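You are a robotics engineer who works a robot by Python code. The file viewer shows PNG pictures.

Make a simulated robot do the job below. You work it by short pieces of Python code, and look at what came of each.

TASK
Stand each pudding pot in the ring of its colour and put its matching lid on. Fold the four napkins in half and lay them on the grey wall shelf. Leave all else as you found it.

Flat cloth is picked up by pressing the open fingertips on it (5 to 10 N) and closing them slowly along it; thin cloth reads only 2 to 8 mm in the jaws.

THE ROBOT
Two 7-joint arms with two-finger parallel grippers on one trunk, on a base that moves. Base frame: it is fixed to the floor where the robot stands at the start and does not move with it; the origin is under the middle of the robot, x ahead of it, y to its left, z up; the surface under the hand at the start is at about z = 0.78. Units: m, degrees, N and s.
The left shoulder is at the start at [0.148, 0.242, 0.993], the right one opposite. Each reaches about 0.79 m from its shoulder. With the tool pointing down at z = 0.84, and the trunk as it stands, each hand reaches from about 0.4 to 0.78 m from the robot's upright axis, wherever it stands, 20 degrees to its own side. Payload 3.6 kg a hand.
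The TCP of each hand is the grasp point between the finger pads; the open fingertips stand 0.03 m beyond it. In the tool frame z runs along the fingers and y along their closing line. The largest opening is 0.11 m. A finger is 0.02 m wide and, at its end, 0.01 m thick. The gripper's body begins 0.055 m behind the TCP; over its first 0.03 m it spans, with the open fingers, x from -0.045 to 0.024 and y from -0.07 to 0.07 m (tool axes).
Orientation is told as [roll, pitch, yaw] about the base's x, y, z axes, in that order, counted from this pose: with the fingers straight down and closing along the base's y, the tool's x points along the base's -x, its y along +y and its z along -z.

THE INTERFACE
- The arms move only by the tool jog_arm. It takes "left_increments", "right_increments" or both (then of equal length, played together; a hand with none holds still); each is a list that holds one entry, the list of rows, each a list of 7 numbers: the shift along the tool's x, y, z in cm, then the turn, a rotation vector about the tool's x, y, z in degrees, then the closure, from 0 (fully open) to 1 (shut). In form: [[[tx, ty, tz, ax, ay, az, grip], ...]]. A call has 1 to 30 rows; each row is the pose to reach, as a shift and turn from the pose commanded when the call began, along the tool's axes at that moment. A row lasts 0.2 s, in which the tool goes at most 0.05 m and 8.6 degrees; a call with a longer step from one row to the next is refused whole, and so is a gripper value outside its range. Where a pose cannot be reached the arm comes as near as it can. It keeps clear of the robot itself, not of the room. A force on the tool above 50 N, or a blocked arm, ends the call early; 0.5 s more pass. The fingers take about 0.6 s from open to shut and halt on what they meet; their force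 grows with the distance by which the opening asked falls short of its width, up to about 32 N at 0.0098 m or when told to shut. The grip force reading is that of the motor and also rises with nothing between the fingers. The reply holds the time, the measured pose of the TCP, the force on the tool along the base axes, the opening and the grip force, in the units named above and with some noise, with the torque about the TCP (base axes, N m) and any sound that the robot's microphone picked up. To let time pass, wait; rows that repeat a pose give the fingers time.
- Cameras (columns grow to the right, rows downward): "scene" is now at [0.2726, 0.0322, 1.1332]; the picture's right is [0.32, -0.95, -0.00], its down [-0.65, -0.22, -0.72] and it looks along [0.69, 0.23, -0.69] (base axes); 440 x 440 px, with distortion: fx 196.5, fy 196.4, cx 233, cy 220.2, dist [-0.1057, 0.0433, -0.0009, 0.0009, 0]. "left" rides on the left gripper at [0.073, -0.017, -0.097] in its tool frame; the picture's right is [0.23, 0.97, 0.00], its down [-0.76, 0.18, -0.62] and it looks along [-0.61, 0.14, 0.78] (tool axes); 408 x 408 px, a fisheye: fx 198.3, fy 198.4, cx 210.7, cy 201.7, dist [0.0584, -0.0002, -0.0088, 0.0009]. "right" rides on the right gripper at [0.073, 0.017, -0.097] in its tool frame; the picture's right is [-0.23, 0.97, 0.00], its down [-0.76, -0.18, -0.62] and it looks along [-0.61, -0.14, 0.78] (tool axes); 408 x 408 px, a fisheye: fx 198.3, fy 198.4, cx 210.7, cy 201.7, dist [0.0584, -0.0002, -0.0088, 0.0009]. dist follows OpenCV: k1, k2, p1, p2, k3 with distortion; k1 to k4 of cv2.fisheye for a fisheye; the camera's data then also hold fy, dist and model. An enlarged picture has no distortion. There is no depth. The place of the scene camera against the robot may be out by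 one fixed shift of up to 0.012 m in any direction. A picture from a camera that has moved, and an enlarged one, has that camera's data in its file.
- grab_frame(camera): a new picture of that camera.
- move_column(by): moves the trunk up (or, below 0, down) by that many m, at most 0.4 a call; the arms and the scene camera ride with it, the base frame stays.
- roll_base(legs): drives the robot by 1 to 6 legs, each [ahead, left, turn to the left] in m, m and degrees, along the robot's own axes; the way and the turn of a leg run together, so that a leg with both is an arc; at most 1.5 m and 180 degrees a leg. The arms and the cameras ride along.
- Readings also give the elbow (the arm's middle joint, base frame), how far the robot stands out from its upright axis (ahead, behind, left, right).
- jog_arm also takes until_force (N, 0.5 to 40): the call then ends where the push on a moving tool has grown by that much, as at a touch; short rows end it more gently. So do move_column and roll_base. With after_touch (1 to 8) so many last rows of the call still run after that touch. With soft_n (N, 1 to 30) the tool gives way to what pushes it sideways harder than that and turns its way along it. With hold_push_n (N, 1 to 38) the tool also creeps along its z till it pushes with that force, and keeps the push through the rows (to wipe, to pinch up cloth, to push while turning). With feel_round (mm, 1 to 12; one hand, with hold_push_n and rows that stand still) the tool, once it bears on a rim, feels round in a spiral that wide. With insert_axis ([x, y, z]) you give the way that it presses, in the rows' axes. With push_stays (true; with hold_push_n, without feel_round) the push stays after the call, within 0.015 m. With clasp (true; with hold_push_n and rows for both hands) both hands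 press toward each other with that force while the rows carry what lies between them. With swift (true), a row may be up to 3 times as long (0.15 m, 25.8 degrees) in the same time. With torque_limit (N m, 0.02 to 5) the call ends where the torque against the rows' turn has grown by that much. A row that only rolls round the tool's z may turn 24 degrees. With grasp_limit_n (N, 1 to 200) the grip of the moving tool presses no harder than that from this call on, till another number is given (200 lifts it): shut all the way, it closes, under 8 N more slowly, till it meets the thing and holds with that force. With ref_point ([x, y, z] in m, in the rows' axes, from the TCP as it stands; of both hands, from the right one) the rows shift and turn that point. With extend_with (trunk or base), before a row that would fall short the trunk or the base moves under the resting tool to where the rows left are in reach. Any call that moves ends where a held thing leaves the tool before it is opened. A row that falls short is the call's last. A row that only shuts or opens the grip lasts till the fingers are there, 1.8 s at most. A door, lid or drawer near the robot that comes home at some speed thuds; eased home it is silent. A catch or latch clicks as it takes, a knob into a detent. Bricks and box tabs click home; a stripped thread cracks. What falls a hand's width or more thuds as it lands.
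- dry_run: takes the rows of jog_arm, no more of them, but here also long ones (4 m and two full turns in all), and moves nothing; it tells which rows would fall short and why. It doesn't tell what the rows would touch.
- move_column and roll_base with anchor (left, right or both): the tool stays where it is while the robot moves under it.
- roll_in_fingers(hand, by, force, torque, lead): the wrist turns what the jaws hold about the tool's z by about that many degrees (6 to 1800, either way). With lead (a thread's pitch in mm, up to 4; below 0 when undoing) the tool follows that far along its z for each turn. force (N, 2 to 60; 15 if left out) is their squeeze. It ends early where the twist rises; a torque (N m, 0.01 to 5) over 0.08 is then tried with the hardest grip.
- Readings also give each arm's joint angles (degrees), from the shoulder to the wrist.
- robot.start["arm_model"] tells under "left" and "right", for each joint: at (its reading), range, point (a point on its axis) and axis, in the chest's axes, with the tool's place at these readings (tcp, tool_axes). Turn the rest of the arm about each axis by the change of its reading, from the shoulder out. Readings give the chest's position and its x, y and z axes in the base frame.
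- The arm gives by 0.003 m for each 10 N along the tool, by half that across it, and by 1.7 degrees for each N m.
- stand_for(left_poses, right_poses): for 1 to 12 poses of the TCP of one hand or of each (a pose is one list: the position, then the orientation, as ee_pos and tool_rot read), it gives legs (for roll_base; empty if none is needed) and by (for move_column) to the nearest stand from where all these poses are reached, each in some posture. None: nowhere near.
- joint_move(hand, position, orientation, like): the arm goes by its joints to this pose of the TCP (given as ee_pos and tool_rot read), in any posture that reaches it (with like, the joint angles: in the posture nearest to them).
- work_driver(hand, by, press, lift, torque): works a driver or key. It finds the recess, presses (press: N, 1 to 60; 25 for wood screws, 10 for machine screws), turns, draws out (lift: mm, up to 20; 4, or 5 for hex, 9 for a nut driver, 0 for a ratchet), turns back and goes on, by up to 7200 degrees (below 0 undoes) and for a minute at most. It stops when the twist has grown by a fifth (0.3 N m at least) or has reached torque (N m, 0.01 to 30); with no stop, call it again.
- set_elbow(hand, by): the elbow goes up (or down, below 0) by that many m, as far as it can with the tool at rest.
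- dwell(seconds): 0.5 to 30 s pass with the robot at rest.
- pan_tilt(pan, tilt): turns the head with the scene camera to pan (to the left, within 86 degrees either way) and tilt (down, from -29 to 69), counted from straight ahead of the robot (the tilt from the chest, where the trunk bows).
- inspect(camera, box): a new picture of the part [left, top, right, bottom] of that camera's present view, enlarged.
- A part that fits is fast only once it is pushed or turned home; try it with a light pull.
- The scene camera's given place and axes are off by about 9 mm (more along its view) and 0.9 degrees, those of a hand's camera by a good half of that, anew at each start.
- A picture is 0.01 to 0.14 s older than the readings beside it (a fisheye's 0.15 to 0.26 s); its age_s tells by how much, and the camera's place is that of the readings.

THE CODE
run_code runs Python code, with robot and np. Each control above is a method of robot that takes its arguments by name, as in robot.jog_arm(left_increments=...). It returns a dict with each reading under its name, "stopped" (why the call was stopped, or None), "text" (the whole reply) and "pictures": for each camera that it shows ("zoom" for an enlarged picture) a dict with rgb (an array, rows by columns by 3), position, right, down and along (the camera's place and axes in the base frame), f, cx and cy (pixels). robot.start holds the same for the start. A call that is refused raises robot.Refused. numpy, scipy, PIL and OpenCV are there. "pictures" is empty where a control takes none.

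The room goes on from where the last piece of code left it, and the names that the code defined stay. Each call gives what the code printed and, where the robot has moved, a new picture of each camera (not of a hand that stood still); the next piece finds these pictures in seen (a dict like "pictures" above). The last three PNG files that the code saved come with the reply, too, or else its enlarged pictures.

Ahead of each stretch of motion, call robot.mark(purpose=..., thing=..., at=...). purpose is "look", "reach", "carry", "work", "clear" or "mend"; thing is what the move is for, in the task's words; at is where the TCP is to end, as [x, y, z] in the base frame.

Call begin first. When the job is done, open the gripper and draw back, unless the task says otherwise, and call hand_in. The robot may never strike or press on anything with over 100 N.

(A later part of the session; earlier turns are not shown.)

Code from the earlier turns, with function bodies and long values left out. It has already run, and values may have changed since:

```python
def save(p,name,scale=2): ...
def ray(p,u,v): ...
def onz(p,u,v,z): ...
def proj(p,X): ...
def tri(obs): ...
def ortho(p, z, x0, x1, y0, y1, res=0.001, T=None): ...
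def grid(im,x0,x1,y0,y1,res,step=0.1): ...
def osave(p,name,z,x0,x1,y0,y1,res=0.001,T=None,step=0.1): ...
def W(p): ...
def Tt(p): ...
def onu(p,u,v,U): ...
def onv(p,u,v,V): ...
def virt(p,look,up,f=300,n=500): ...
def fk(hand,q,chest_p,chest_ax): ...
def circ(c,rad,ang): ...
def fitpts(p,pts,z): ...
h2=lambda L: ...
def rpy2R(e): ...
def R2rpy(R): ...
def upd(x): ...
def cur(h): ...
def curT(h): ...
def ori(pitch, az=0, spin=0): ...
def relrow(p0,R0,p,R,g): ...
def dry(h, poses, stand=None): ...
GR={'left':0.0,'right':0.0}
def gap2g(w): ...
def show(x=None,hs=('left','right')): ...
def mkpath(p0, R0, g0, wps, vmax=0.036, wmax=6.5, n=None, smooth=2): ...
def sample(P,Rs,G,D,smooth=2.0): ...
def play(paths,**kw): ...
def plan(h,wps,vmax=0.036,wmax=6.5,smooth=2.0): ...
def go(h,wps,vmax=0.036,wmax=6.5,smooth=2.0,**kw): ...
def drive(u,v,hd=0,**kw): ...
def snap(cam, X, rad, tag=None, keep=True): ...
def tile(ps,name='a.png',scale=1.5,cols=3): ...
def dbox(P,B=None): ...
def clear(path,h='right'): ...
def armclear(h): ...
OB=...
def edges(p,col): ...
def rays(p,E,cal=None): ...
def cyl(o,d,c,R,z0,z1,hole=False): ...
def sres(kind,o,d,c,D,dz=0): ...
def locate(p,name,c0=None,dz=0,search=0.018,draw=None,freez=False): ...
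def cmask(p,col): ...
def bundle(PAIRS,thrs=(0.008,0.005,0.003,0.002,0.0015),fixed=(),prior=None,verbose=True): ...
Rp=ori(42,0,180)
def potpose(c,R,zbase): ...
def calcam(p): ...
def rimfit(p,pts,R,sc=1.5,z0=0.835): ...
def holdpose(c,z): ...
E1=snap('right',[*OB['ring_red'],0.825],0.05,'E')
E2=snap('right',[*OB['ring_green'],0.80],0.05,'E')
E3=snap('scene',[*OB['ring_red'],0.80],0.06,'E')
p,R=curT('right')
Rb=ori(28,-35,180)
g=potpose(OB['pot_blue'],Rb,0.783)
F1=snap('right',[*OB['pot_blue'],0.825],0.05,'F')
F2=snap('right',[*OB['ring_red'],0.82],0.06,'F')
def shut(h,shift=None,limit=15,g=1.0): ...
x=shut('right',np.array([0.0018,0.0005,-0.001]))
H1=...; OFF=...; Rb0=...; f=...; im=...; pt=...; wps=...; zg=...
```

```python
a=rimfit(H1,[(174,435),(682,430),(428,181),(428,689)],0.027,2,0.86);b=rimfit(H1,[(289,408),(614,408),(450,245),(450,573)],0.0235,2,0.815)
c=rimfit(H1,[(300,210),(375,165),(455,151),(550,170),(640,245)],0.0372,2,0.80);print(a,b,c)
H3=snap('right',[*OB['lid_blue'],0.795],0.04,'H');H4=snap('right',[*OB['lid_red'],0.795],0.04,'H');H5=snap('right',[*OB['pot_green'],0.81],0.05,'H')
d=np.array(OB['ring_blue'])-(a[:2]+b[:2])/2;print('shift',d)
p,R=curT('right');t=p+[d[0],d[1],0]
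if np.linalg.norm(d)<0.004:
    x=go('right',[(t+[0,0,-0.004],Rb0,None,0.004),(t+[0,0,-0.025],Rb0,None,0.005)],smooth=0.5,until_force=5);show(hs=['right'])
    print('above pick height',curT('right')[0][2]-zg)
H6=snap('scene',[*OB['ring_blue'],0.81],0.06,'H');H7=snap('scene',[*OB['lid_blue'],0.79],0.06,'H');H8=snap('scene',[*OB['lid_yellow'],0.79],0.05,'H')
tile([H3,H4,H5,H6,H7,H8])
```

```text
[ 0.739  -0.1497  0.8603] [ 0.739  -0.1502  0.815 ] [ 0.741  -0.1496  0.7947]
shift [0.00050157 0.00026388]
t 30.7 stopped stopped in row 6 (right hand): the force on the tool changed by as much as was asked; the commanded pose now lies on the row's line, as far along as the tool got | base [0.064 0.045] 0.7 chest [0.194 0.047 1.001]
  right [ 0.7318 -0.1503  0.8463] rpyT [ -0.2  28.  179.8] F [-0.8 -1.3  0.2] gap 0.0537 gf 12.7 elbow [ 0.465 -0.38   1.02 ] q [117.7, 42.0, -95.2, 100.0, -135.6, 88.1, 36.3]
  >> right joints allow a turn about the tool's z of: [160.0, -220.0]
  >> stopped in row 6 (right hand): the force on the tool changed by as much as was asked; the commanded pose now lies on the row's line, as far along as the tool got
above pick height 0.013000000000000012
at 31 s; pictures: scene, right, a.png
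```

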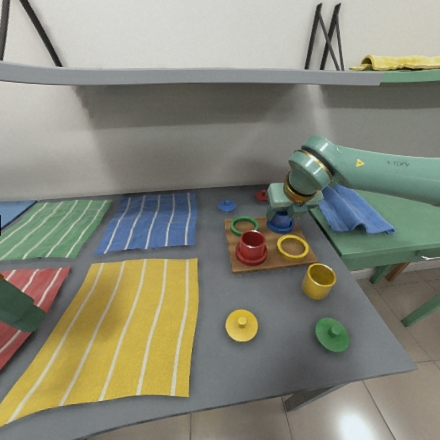

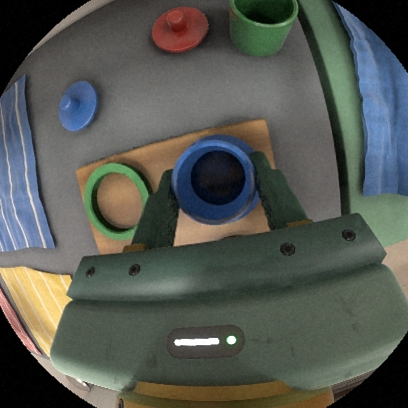

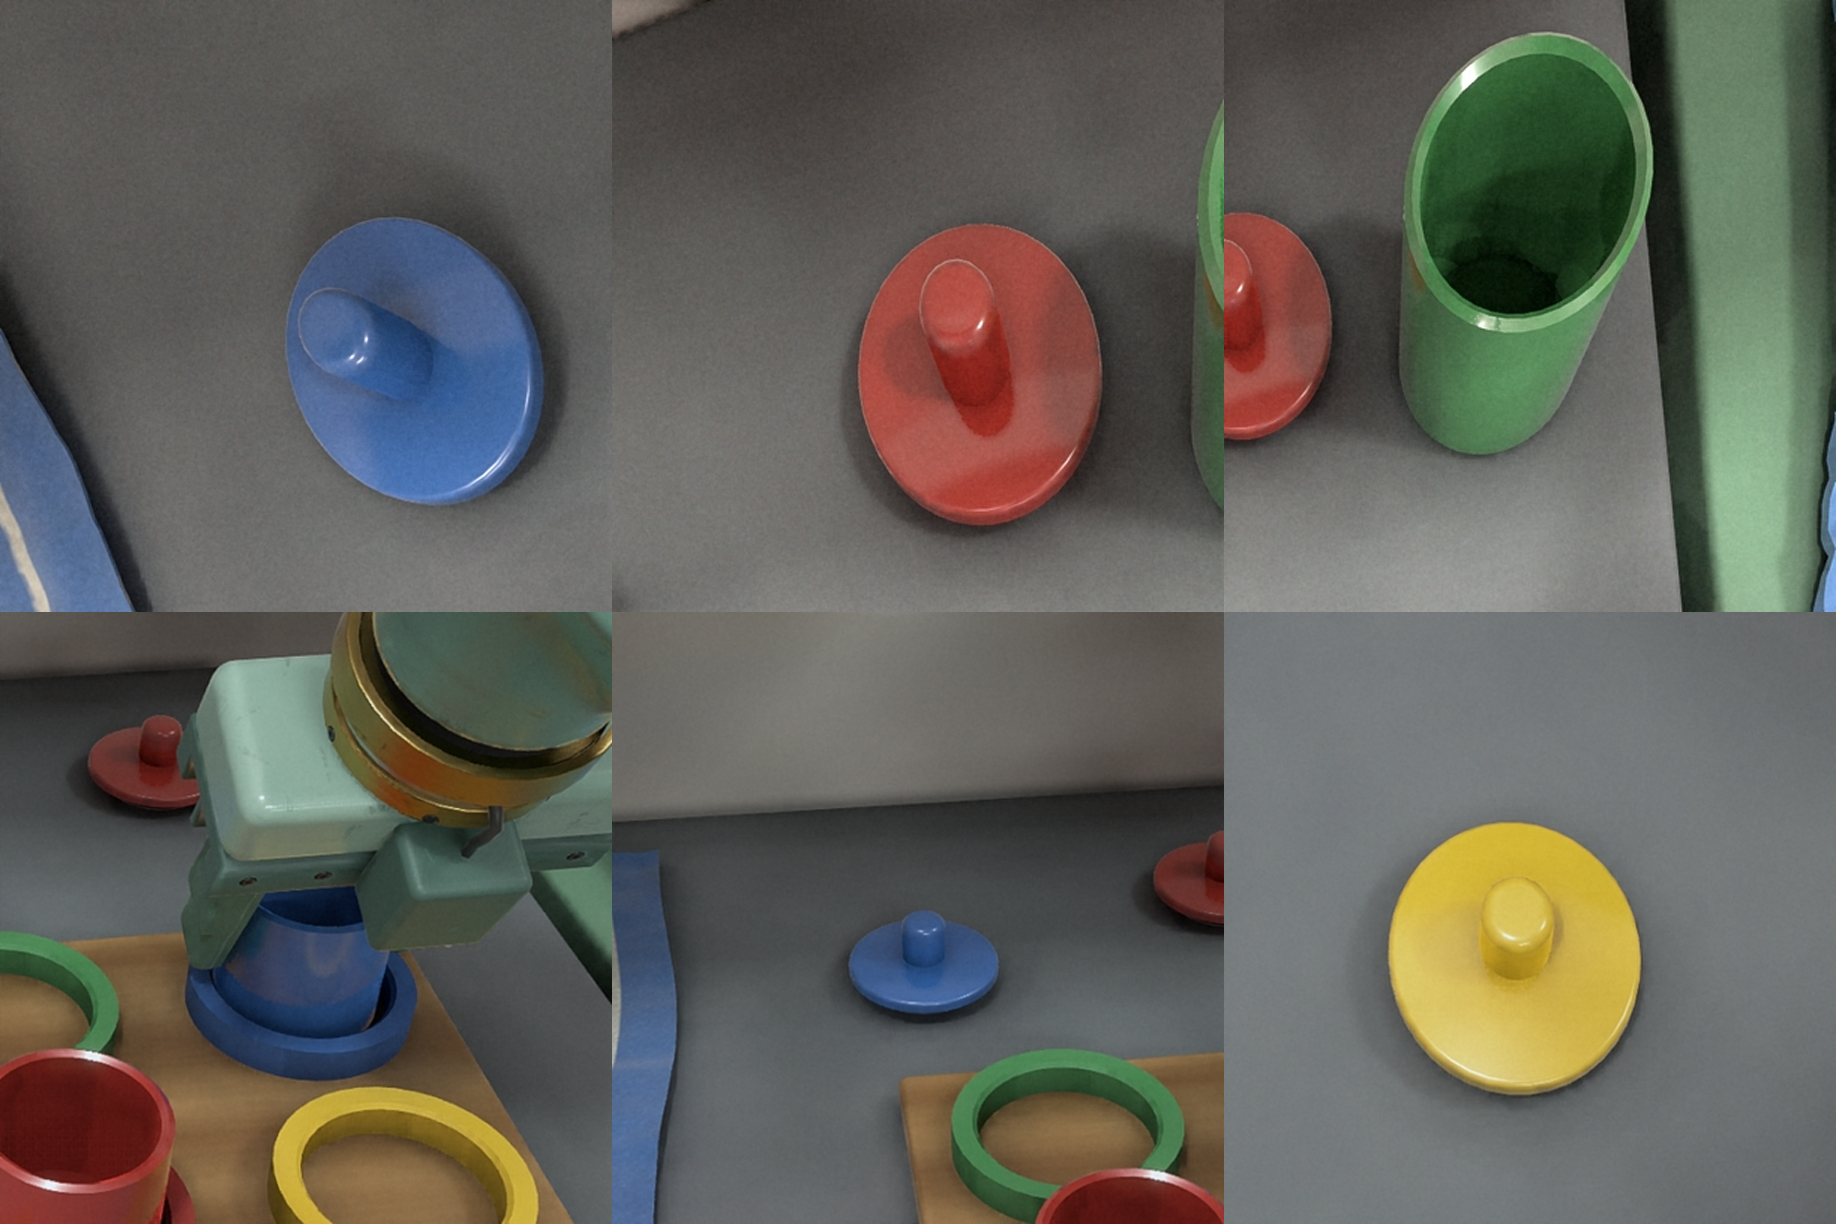

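```python
for p_,nm in((H3,'lid_blue'),(H4,'lid_red'),(H5,'pot_green')):
    f=locate(p_,nm,search=0.01,freez=True);f0=locate(p_,nm,search=0.01,dz=0.0005);print(nm,f['c'],f['dz'],f['rms'],'fixed z',f0['c'],f0['rms']);OB[nm]=list(f0['c'])
def zon(p,uv,c):
    o,d=rays(p,np.array([uv],float));d=d[0];t=((np.array(c)-o[:2])@d[:2])/(d[:2]@d[:2]);return np.round(o+t*d,4)
print('knob top',zon(H4,(345/1.5,298/1.5),OB['lid_red']),zon(H3,(333/1.5,324/1.5),OB['lid_blue']))
print('knob foot front',zon(H4,(366/1.5,406/1.5),np.array(OB['lid_red'])-[0.008,0]))
o,d=rays(H4,np.array([[308,305],[382,305]])/1.5);q=o+d*((0.808-o[2])/d[:,2])[:,None];print('knob dia',np.linalg.norm(q[0]-q[1]))
POT={'blue':curT('right')[0][:2]+OFF};print(POT)
```

```text
lid_blue [ 0.8518 -0.0133] -0.0013 0.19 fixed z [ 0.8508 -0.0147] 0.18
lid_red [ 0.8968 -0.1404] -0.002 0.25 fixed z [ 0.8948 -0.1407] 0.2
pot_green [ 0.876 -0.215] -0.0032 0.76 fixed z [ 0.8733 -0.2146] 0.77
knob top [ 0.8949 -0.1417  0.8085] [ 0.8517 -0.0153  0.808 ]
knob foot front [ 0.8867 -0.14    0.7933]
knob dia 0.015332307129743273
{'blue': array([ 0.74014265, -0.14904436])}
at 31 s; pictures: none, as the robot has not moved
```

```python
def lidpose(c,R,ztop=0.793):
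    z=R[:,2];hz=np.array([z[0],z[1],0]);s=np.linalg.norm(hz);hz=hz/max(s,1e-6);co=np.sqrt(1-s*s)
    back=min(0.01*co-0.003,0.01*s*1.0)
    tip=np.array([c[0],c[1],ztop+0.002+0.01*s])+hz*back
    return tip-0.03*z
p,R=curT('right')
robot.mark(purpose='clear',thing='blue pudding pot',at=list(W(p+[-0.01,0,0.04])))
x=go('right',[(p,R,gap2g(0.072))],smooth=1.0)
Rl=ori(35,0,180);g=lidpose(OB['lid_blue'],Rl);print(g)
robot.mark(purpose='reach',thing='blue lid',at=list(W(g)))
wps=[(p+[-0.008,0,0.042],ori(31,0,180),None,0.025),([0.77,-0.075,0.885],Rl,gap2g(0.06)),(g+[-0.008,-0.002,0.028],Rl,gap2g(0.045)),(g+[0,0,0.003],Rl,None,0.015)]
print(dry('right',[w[:2] for w in wps])['text'])
pt=plan('right',wps);print(clear(pt))
play({'right':pt});show(hs=['right']);print(armclear('right'))
I1=snap('right',[*OB['lid_blue'],0.795],0.04,'I');im=np.asarray(I1['rgb']).astype(np.uint8).copy()
f=locate(I1,'lid_blue',draw=im,freez=True,search=0.008);print({k:v for k,v in f.items() if k!='E'},OB['lid_blue'])
I2=snap('scene',[*OB['lid_blue'],0.80],0.06,'I');I3=snap('scene',[*OB['ring_blue'],0.815],0.06,'I')
tile([im,I2,I3])
```

```text
[ 0.83878423 -0.0147      0.82531033]
every row is in reach
{'n': 11, 'wrist_shelf': np.float64(0.026), 'cam_shelf': np.float64(0.054), 'cam_wall': np.float64(0.086)}
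t 34.0 stopped None | base [0.064 0.045] 0.7 chest [0.194 0.047 1.001]
  right [ 0.8384 -0.0141  0.8279] rpyT [ 1.000e-01  3.480e+01 -1.799e+02] F [-0.9 -1.3  0.1] gap 0.0445 gf 0.1 elbow [ 0.526 -0.22   0.995] q [111.5, 10.4, -92.9, 61.1, -139.6, 79.2, 35.1]
  >> right joints allow a turn about the tool's z of: [150.0, -220.0]
0.073
{'c': array([ 0.8487, -0.0155]), 'dz': np.float64(-0.0038), 'n': 299, 'rms': 0.18} [np.float64(0.8508), np.float64(-0.0147)]
at 34 s; pictures: scene, right, a.png
```

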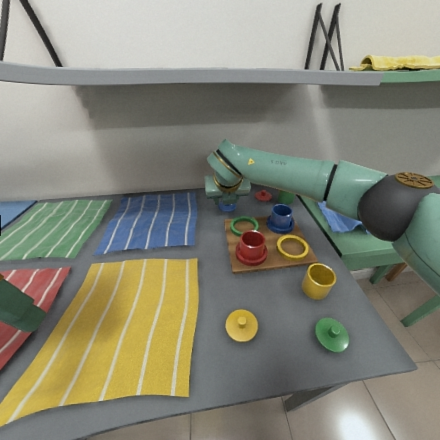

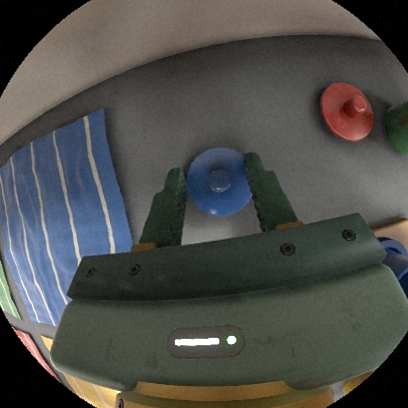

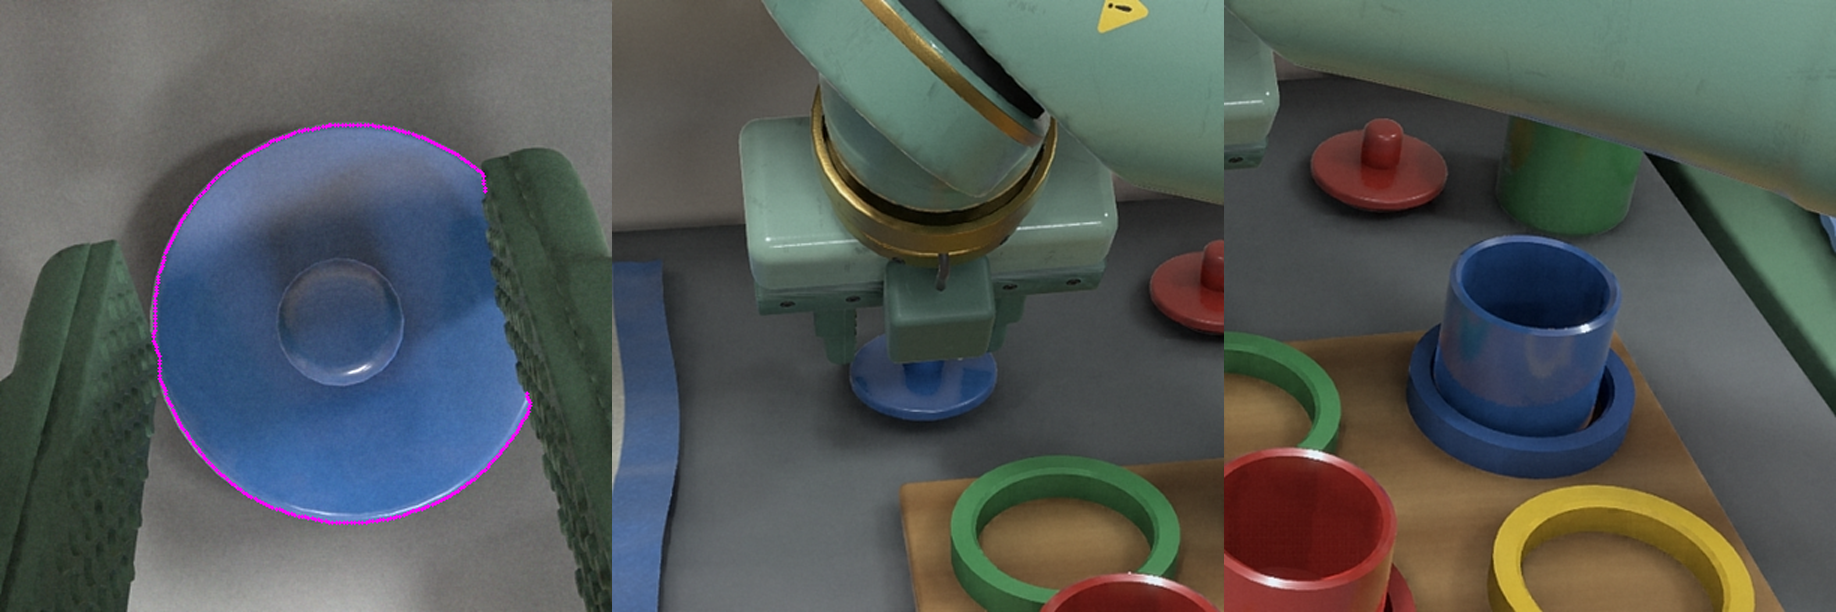

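```python
x=shut('right',np.array([-0.0018,-0.0024,-0.004]),limit=28);show(hs=['right'])
if 0.010<x['right_finger_gap']<0.02:
    pg,Rg=curT('right');zg=pg[2]
    J1=snap('right',[*OB['lid_blue'],0.795],0.04,'J');f=locate(J1,'lid_blue',freez=True,search=0.006);print(f['c'],f['dz'],f['rms'])
    OFF=f['c']-pg[:2];print(OFF)
    # lid underside comes to the pot's rim: table -> rim is board + pot - plug
    zs=zg+0.012+0.049-0.006
    robot.mark(purpose='carry',thing='blue lid',at=list(W(holdpose(POT['blue'],zs))))
    wps=[(pg+[-0.012,0,0.03],Rl,None,0.025),([0.765,-0.075,zs+0.02],Rl,None),(holdpose(POT['blue'],zs+0.02),Rl,None,0.03),(holdpose(POT['blue'],zs+0.015),Rl,None,0.01)]
    pt=plan('right',wps);print(clear(pt))
    if clear(pt)['wrist_shelf']>0.008:
        play({'right':pt});show(hs=['right']);print(armclear('right'))
        K1=snap('right',[*POT['blue'],0.86],0.04,'K');K2=snap('scene',[*POT['blue'],0.84],0.05,'K');K3=snap('right',[*OB['ring_green'],0.80],0.05,'K')
        f=locate(K3,'ring_green',search=0.006,freez=True);print('green ring',f['c'],f['dz'],np.round(f['c']-OB['ring_green'],4))
        tile([J1,K1,K2])
```

```text
t 35.3 stopped None | base [0.064 0.045] 0.7 chest [0.193 0.047 1.001]
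  right [ 0.8368 -0.0167  0.8256] rpyT [ -0.  35. 180.] F [ 0.8 -1.3  4.5] gap 0.0146 gf 28.3 elbow [ 0.526 -0.225  0.994] q [111.2, 11.2, -93.0, 62.4, -140.1, 79.0, 35.9]
  >> right joints allow a turn about the tool's z of: [150.0, -220.0]
[ 0.849  -0.0153] -0.003 0.27
[0.01218775 0.00139236]
{'n': 10, 'wrist_shelf': np.float64(0.016), 'cam_shelf': np.float64(0.04), 'cam_wall': np.float64(0.09)}
t 37.8 stopped None | base [0.064 0.045] 0.7 chest [0.194 0.047 1.001]
  right [ 0.7285 -0.1517  0.8938] rpyT [   0.2   34.9 -179.7] F [-0.9 -1.3 -0.6] gap 0.0146 gf 27.5 elbow [ 0.455 -0.39   1.037] q [121.5, 44.3, -93.3, 105.2, -139.6, 90.1, 37.9]
  >> right joints allow a turn about the tool's z of: [150.0, -230.0]
0.043
green ring [ 0.737  -0.0497] 0.0006 [-0.0015 -0.0007]
at 38 s; pictures: scene, right, a.png
```

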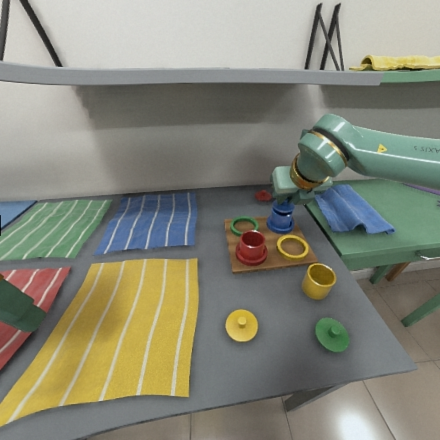

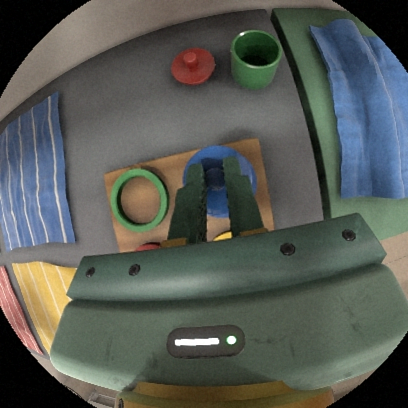

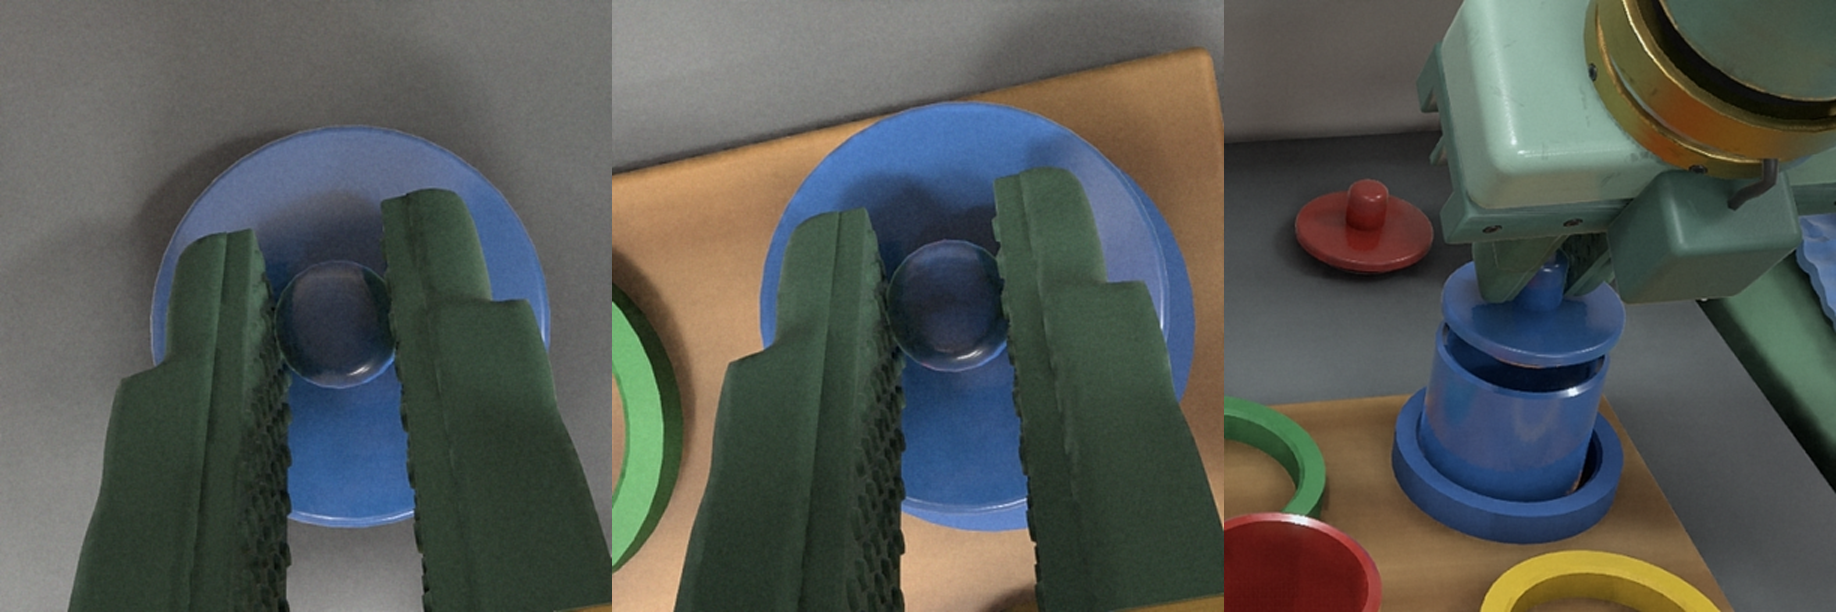

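```python
print('lid',rimfit(K1,[(760-612,320),(965-612,101),(1165-612,300),(965-612,511),(830-612,158),(1110-612,168)],0.0282,1.5,0.855))
print('ring',rimfit(K1,[(1150-612,205),(1185-612,270),(1195-612,330),(1180-612,400),(1010-612,531),(940-612,524)],0.0372,1.5,0.80))
K4=snap('scene',[*POT['blue'],0.835],0.04,'K');tile([K4,I3],scale=2.2)
```

```text
lid [ 0.7405 -0.1503  0.8541]
ring [ 0.7376 -0.1512  0.7995]
at 38 s; pictures: a.png
```

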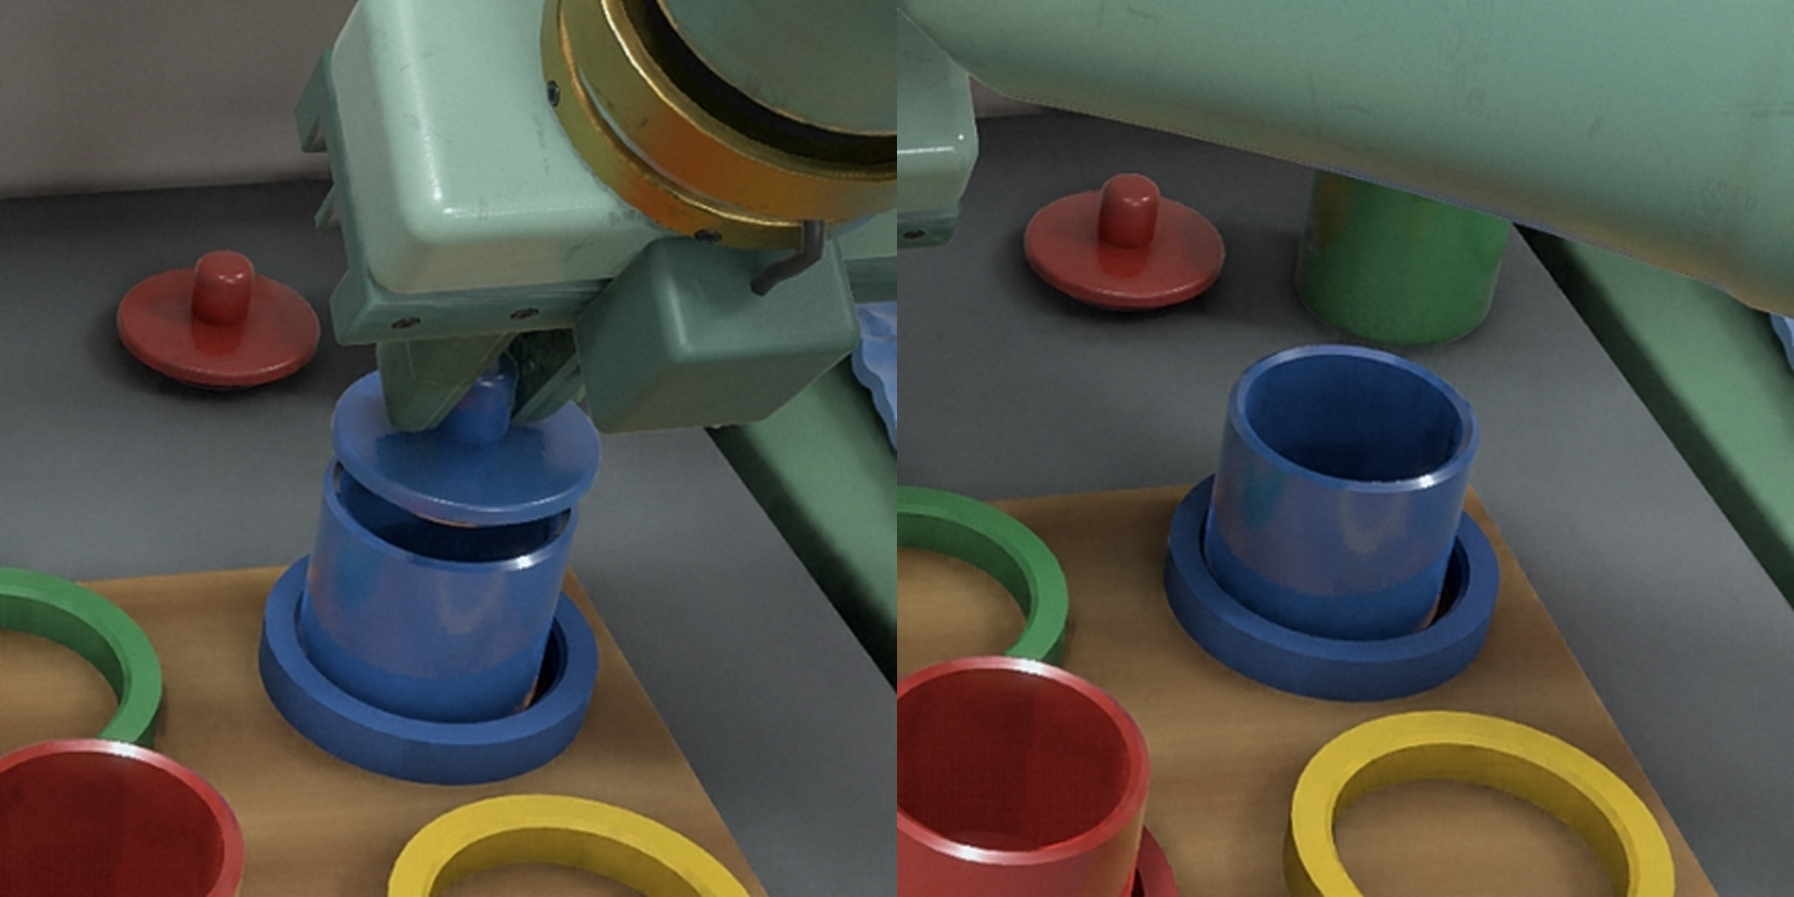

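```python
p,R=curT('right');t=p+[-0.0018,0.0005,0]
x=go('right',[(t+[0,0,-0.002],Rl,None,0.003),(t+[0,0,-0.022],Rl,None,0.004)],smooth=0.5,until_force=6);show(hs=['right'])
print('above pick height',curT('right')[0][2]-zg)
K5=snap('scene',[*POT['blue'],0.835],0.04,'K');K6=snap('right',[*POT['blue'],0.85],0.04,'K');tile([K5,K6],scale=2.2)
```

```text
t 39.6 stopped stopped in row 7 (right hand): the force on the tool changed by as much as was asked; the commanded pose now lies on the row's line, as far along as the tool got | base [0.064 0.045] 0.7 chest [0.194 0.047 1.001]
  right [ 0.727  -0.1513  0.8823] rpyT [ -0.3  35.4 180. ] F [-0.5 -1.7  2.6] gap 0.0146 gf 27.4 elbow [ 0.454 -0.393  1.029] q [119.8, 44.8, -93.3, 106.2, -141.2, 88.9, 39.6]
  >> right joints allow a turn about the tool's z of: [150.0, -230.0]
  >> stopped in row 7 (right hand): the force on the tool changed by as much as was asked; the commanded pose now lies on the row's line, as far along as the tool got
above pick height 0.05669999999999997
at 40 s; pictures: scene, right, a.png
```

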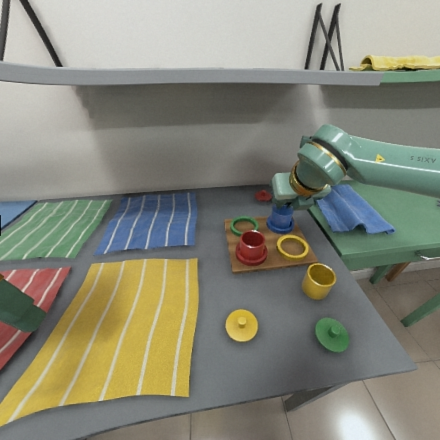

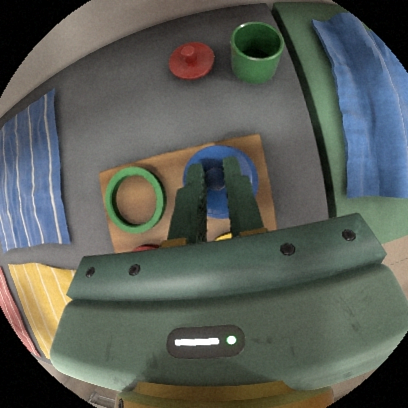

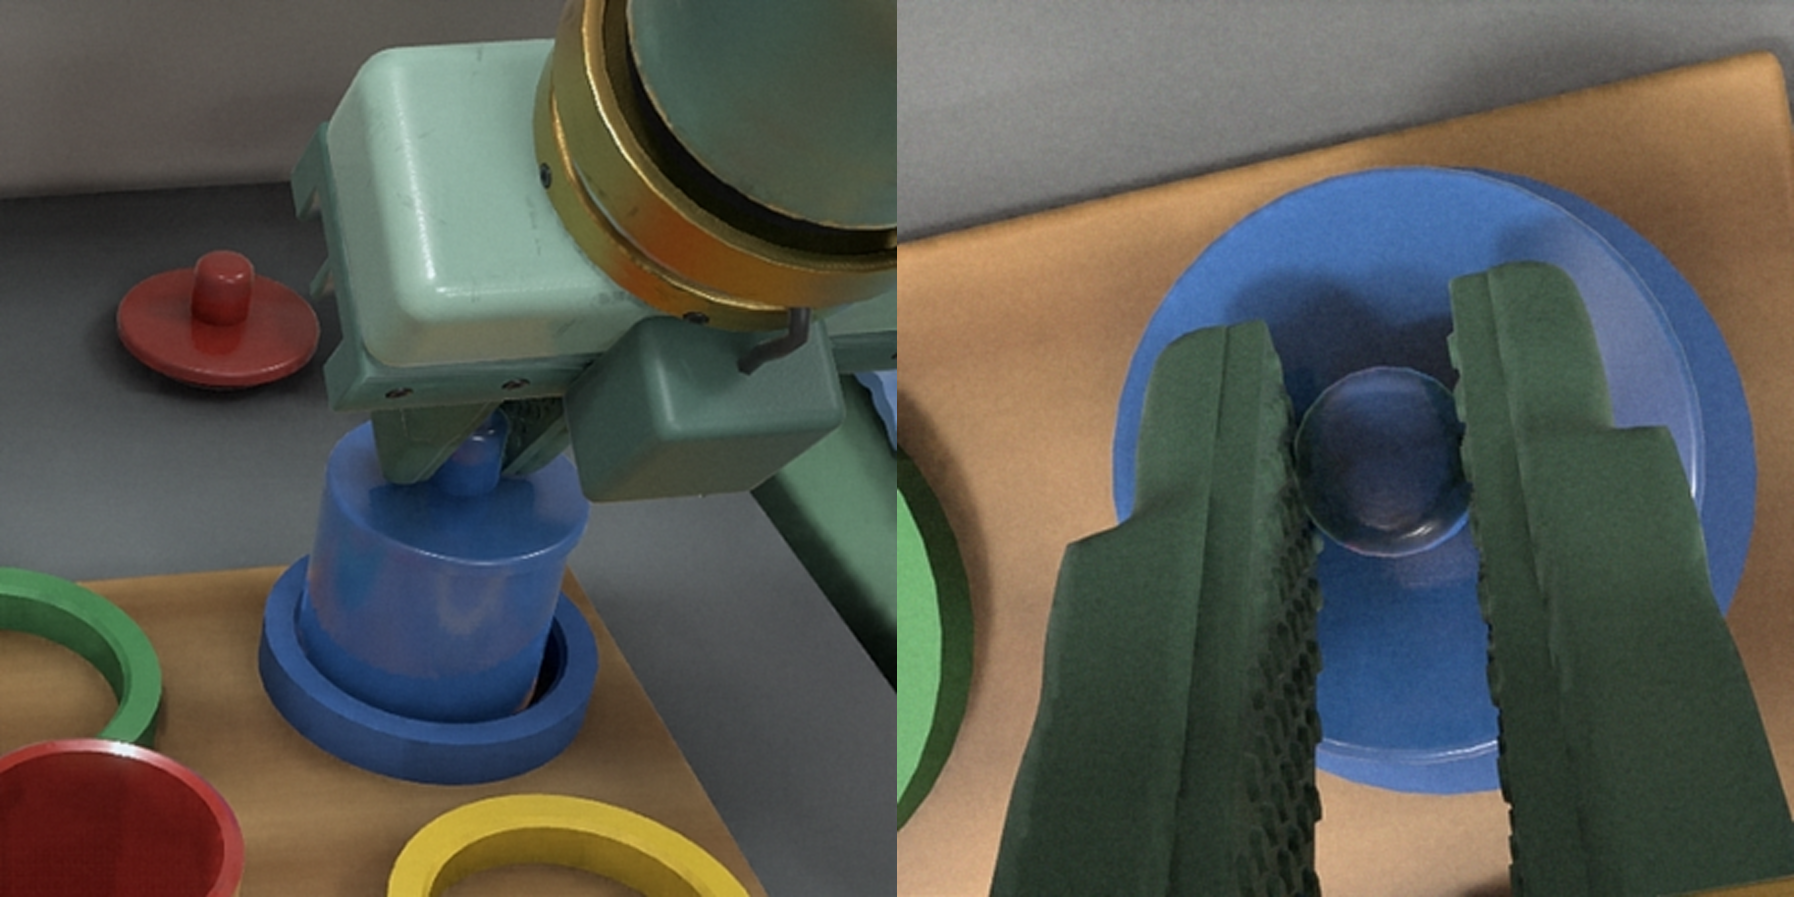

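```python
p,R=curT('right');z0=p[2]
robot.mark(purpose='work',thing='blue lid',at=list(W(p)))
x=go('right',[(p+[0,0.0008,-0.002],Rl,None,0.002),(p+[0,0.0008,-0.009],Rl,None,0.002)],smooth=0.5,until_force=20);show(hs=['right'])
print('sank',z0-curT('right')[0][2])
K7=snap('scene',[*POT['blue'],0.835],0.04,'K');K8=snap('right',[*POT['blue'],0.85],0.04,'K');tile([K7,K8],scale=2.2)
```

```text
t 41.1 stopped None | base [0.064 0.045] 0.7 chest [0.192 0.047 1.001]
  right [ 0.7266 -0.1497  0.8821] rpyT [-1.000e-01  3.550e+01  1.798e+02] F [ 1.5 -4.5 19.2] gap 0.0146 gf 27.5 elbow [ 0.456 -0.391  1.029] q [119.6, 44.4, -93.4, 106.0, -141.6, 89.2, 40.0]
  >> right joints allow a turn about the tool's z of: [150.0, -240.0]
sank 0.00019999999999997797
at 41 s; pictures: scene, a.png
```

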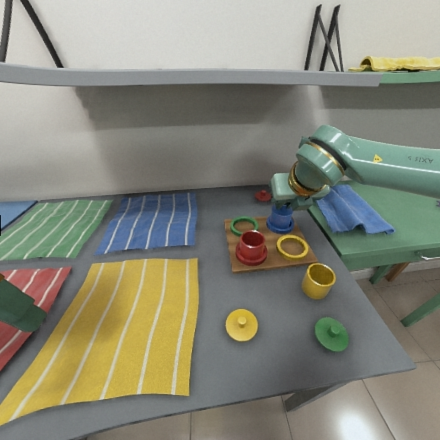

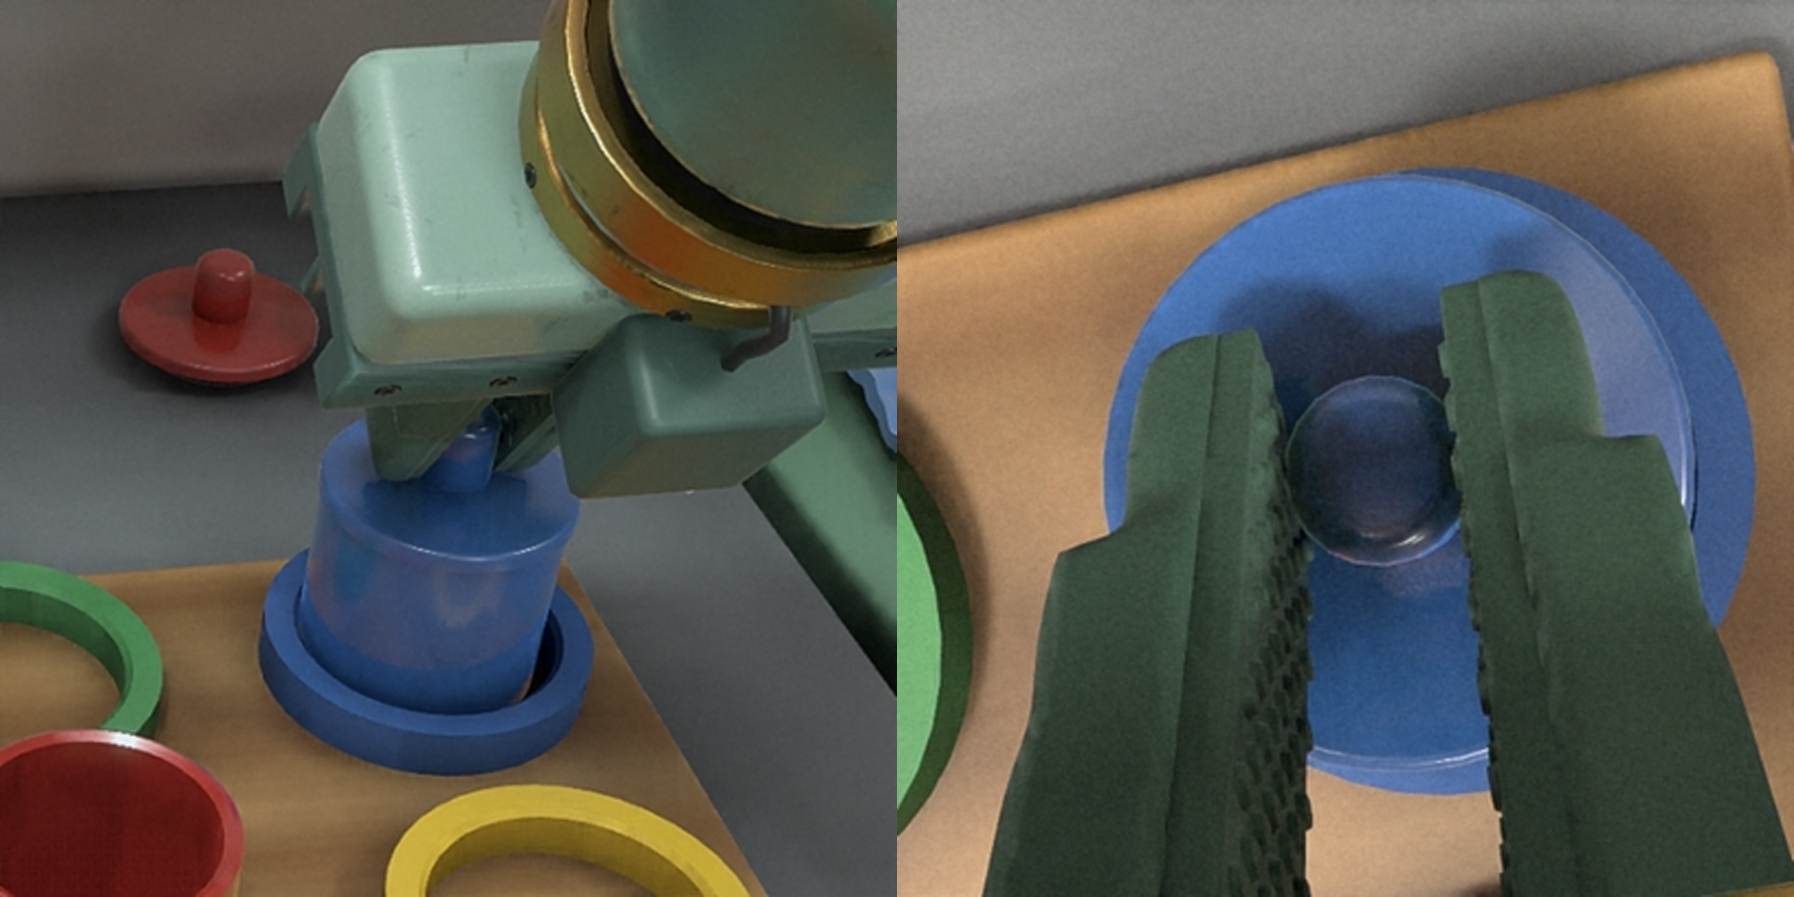

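```python
SH=(np.array([0.69,-1.3,1.11]),np.array([0.99,1.4,1.135]))
def release(h,up,gap):
    p,R=curT(h);rows=[]
    if up>0: rows.append(relrow(p,R,p+[0,0,up],R,GR[h]))
    GR[h]=gap2g(gap);rows.append(relrow(p,R,p+[0,0,up],R,GR[h]))
    return upd(robot.jog_arm(**{h+'_increments':[rows]}))
p,R=curT('right')
robot.mark(purpose='clear',thing='blue lid',at=list(W(p+[0,0,0.022])))
release('right',0.0085,0.04);show(hs=['right'])
p,R=curT('right')
g=potpose(OB['pot_green'],Rl,0.782)
robot.mark(purpose='reach',thing='green pudding pot',at=list(W(g)))
wps=[(p+[-0.004,0,0.024],Rl,None,0.015),([0.755,-0.208,0.902],Rl,gap2g(0.06)),(g+[-0.04,0,0.03],Rl,gap2g(0.074)),(g,Rl,None,0.02)]
print(dry('right',[w[:2] for w in wps])['text'])
pt=plan('right',wps);print(clear(pt))
play({'right':pt});show(hs=['right']);print(armclear('right'))
L1=snap('right',[*OB['pot_green'],0.825],0.05,'L');im=np.asarray(L1['rgb']).astype(np.uint8).copy()
f=locate(L1,'pot_green',draw=im,freez=True,search=0.008);print(f and {k:v for k,v in f.items() if k!='E'},OB['pot_green'])
L2=snap('scene',[*POT['blue'],0.835],0.04,'L')
tile([im,L2])
```

```text
t 42.1 stopped None | base [0.064 0.045] 0.7 chest [0.194 0.047 1.001]
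  right [ 0.7267 -0.1503  0.8813] rpyT [ -0.2  34.5 179.8] F [-0.8 -1.2  0. ] gap 0.0405 gf 0.1 elbow [ 0.456 -0.39   1.03 ] q [119.8, 44.3, -93.3, 105.6, -140.6, 89.6, 39.2]
  >> right joints allow a turn about the tool's z of: [150.0, -230.0]
every row is in reach
{'n': 11, 'wrist_shelf': np.float64(0.019), 'cam_shelf': np.float64(0.038), 'cam_wall': np.float64(0.061)}
t 44.9 stopped None | base [0.064 0.045] 0.7 chest [0.194 0.047 1.001]
  right [ 0.8634 -0.2141  0.8333] rpyT [1.000e-01 3.500e+01 1.799e+02] F [-1.1 -1.   0.2] gap 0.0745 gf 0.0 elbow [ 0.493 -0.338  0.99 ] q [110.1, 33.0, -89.2, 63.7, -130.7, 71.4, 16.9]
  >> right joints allow a turn about the tool's z of: [170.0, -190.0]
0.071
{'c': array([ 0.873 , -0.2151]), 'dz': np.float64(-0.0011), 'n': 308, 'rms': 0.48} [np.float64(0.8733), np.float64(-0.2146)]
at 45 s; pictures: scene, right, a.png
```

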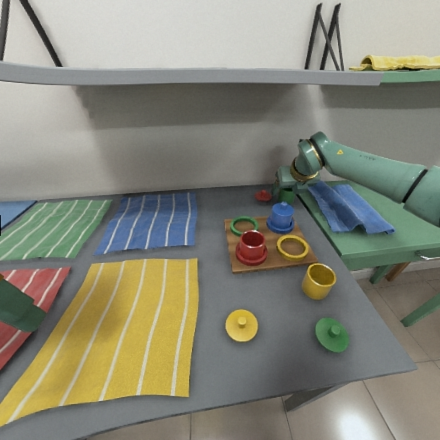

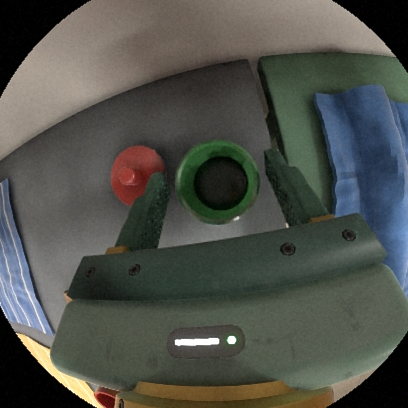

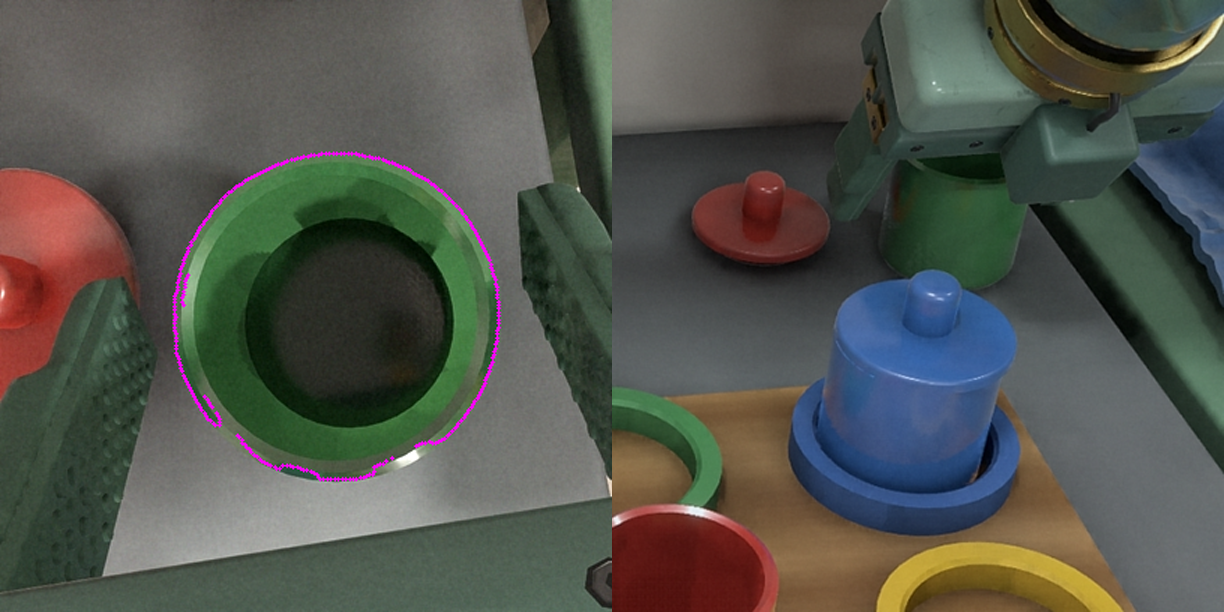

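```python
x=shut('right',np.array([0,-0.002,0.0]),limit=15);show(hs=['right'])
if 0.05<x['right_finger_gap']<0.057:
    pg,Rg=curT('right');zg=pg[2]
    G1=snap('right',[*OB['pot_green'],0.825],0.045,'G');f=locate(G1,'pot_green',freez=True,search=0.006);print(f['c'],f['dz'],f['rms'])
    OFF=f['c']-pg[:2];print(OFF)
    robot.mark(purpose='carry',thing='green pudding pot',at=list(W(holdpose(OB['ring_green'],zg+0.013))))
    wps=[(pg+[-0.012,0,0.04],Rl,None,0.025),([0.812,-0.15,zg+0.043],Rl,None),([0.795,-0.065,zg+0.043],Rl,None),(holdpose(OB['ring_green'],zg+0.042),Rl,None,0.03),(holdpose(OB['ring_green'],zg+0.032),Rl,None,0.02)]
    pt=plan('right',wps);print(clear(pt))
    play({'right':pt});show(hs=['right']);print(armclear('right'))
    H1=snap('right',[*OB['ring_green'],0.835],0.05,'H');H2=snap('scene',[*OB['ring_green'],0.81],0.06,'H')
    print('pot by hand',curT('right')[0][:2]+OFF,'ring',OB['ring_green'])
    tile([H1,H2],scale=2)
```

```text
t 46.5 stopped None | base [0.064 0.045] 0.7 chest [0.194 0.047 1.001]
  right [ 0.8638 -0.2168  0.8335] rpyT [  0.   35.  179.8] F [ 0.1 -1.7  2.2] gap 0.0537 gf 12.3 elbow [ 0.492 -0.339  0.99 ] q [110.1, 33.1, -89.0, 63.5, -130.4, 71.2, 16.6]
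  >> right joints allow a turn about the tool's z of: [170.0, -190.0]
[ 0.8735 -0.2162] -0.0022 0.76
[0.00965473 0.00055322]
{'n': 12, 'wrist_shelf': np.float64(0.028), 'cam_shelf': np.float64(0.064), 'cam_wall': np.float64(0.063)}
t 49.3 stopped None | base [0.064 0.045] 0.7 chest [0.194 0.047 1.001]
  right [ 0.7282 -0.0497  0.8648] rpyT [ 1.000e-01  3.500e+01 -1.797e+02] F [-1.  -1.4 -1. ] gap 0.0537 gf 15.7 elbow [ 0.501 -0.314  1.031] q [118.9, 28.2, -95.2, 100.1, -145.0, 92.4, 48.7]
  >> right joints allow a turn about the tool's z of: [140.0, -250.0]
0.064
pot by hand [ 0.73789449 -0.04915631] ring [np.float64(0.7384729220737251), np.float64(-0.048980270515216494)]
at 49 s; pictures: scene, right, a.png
```

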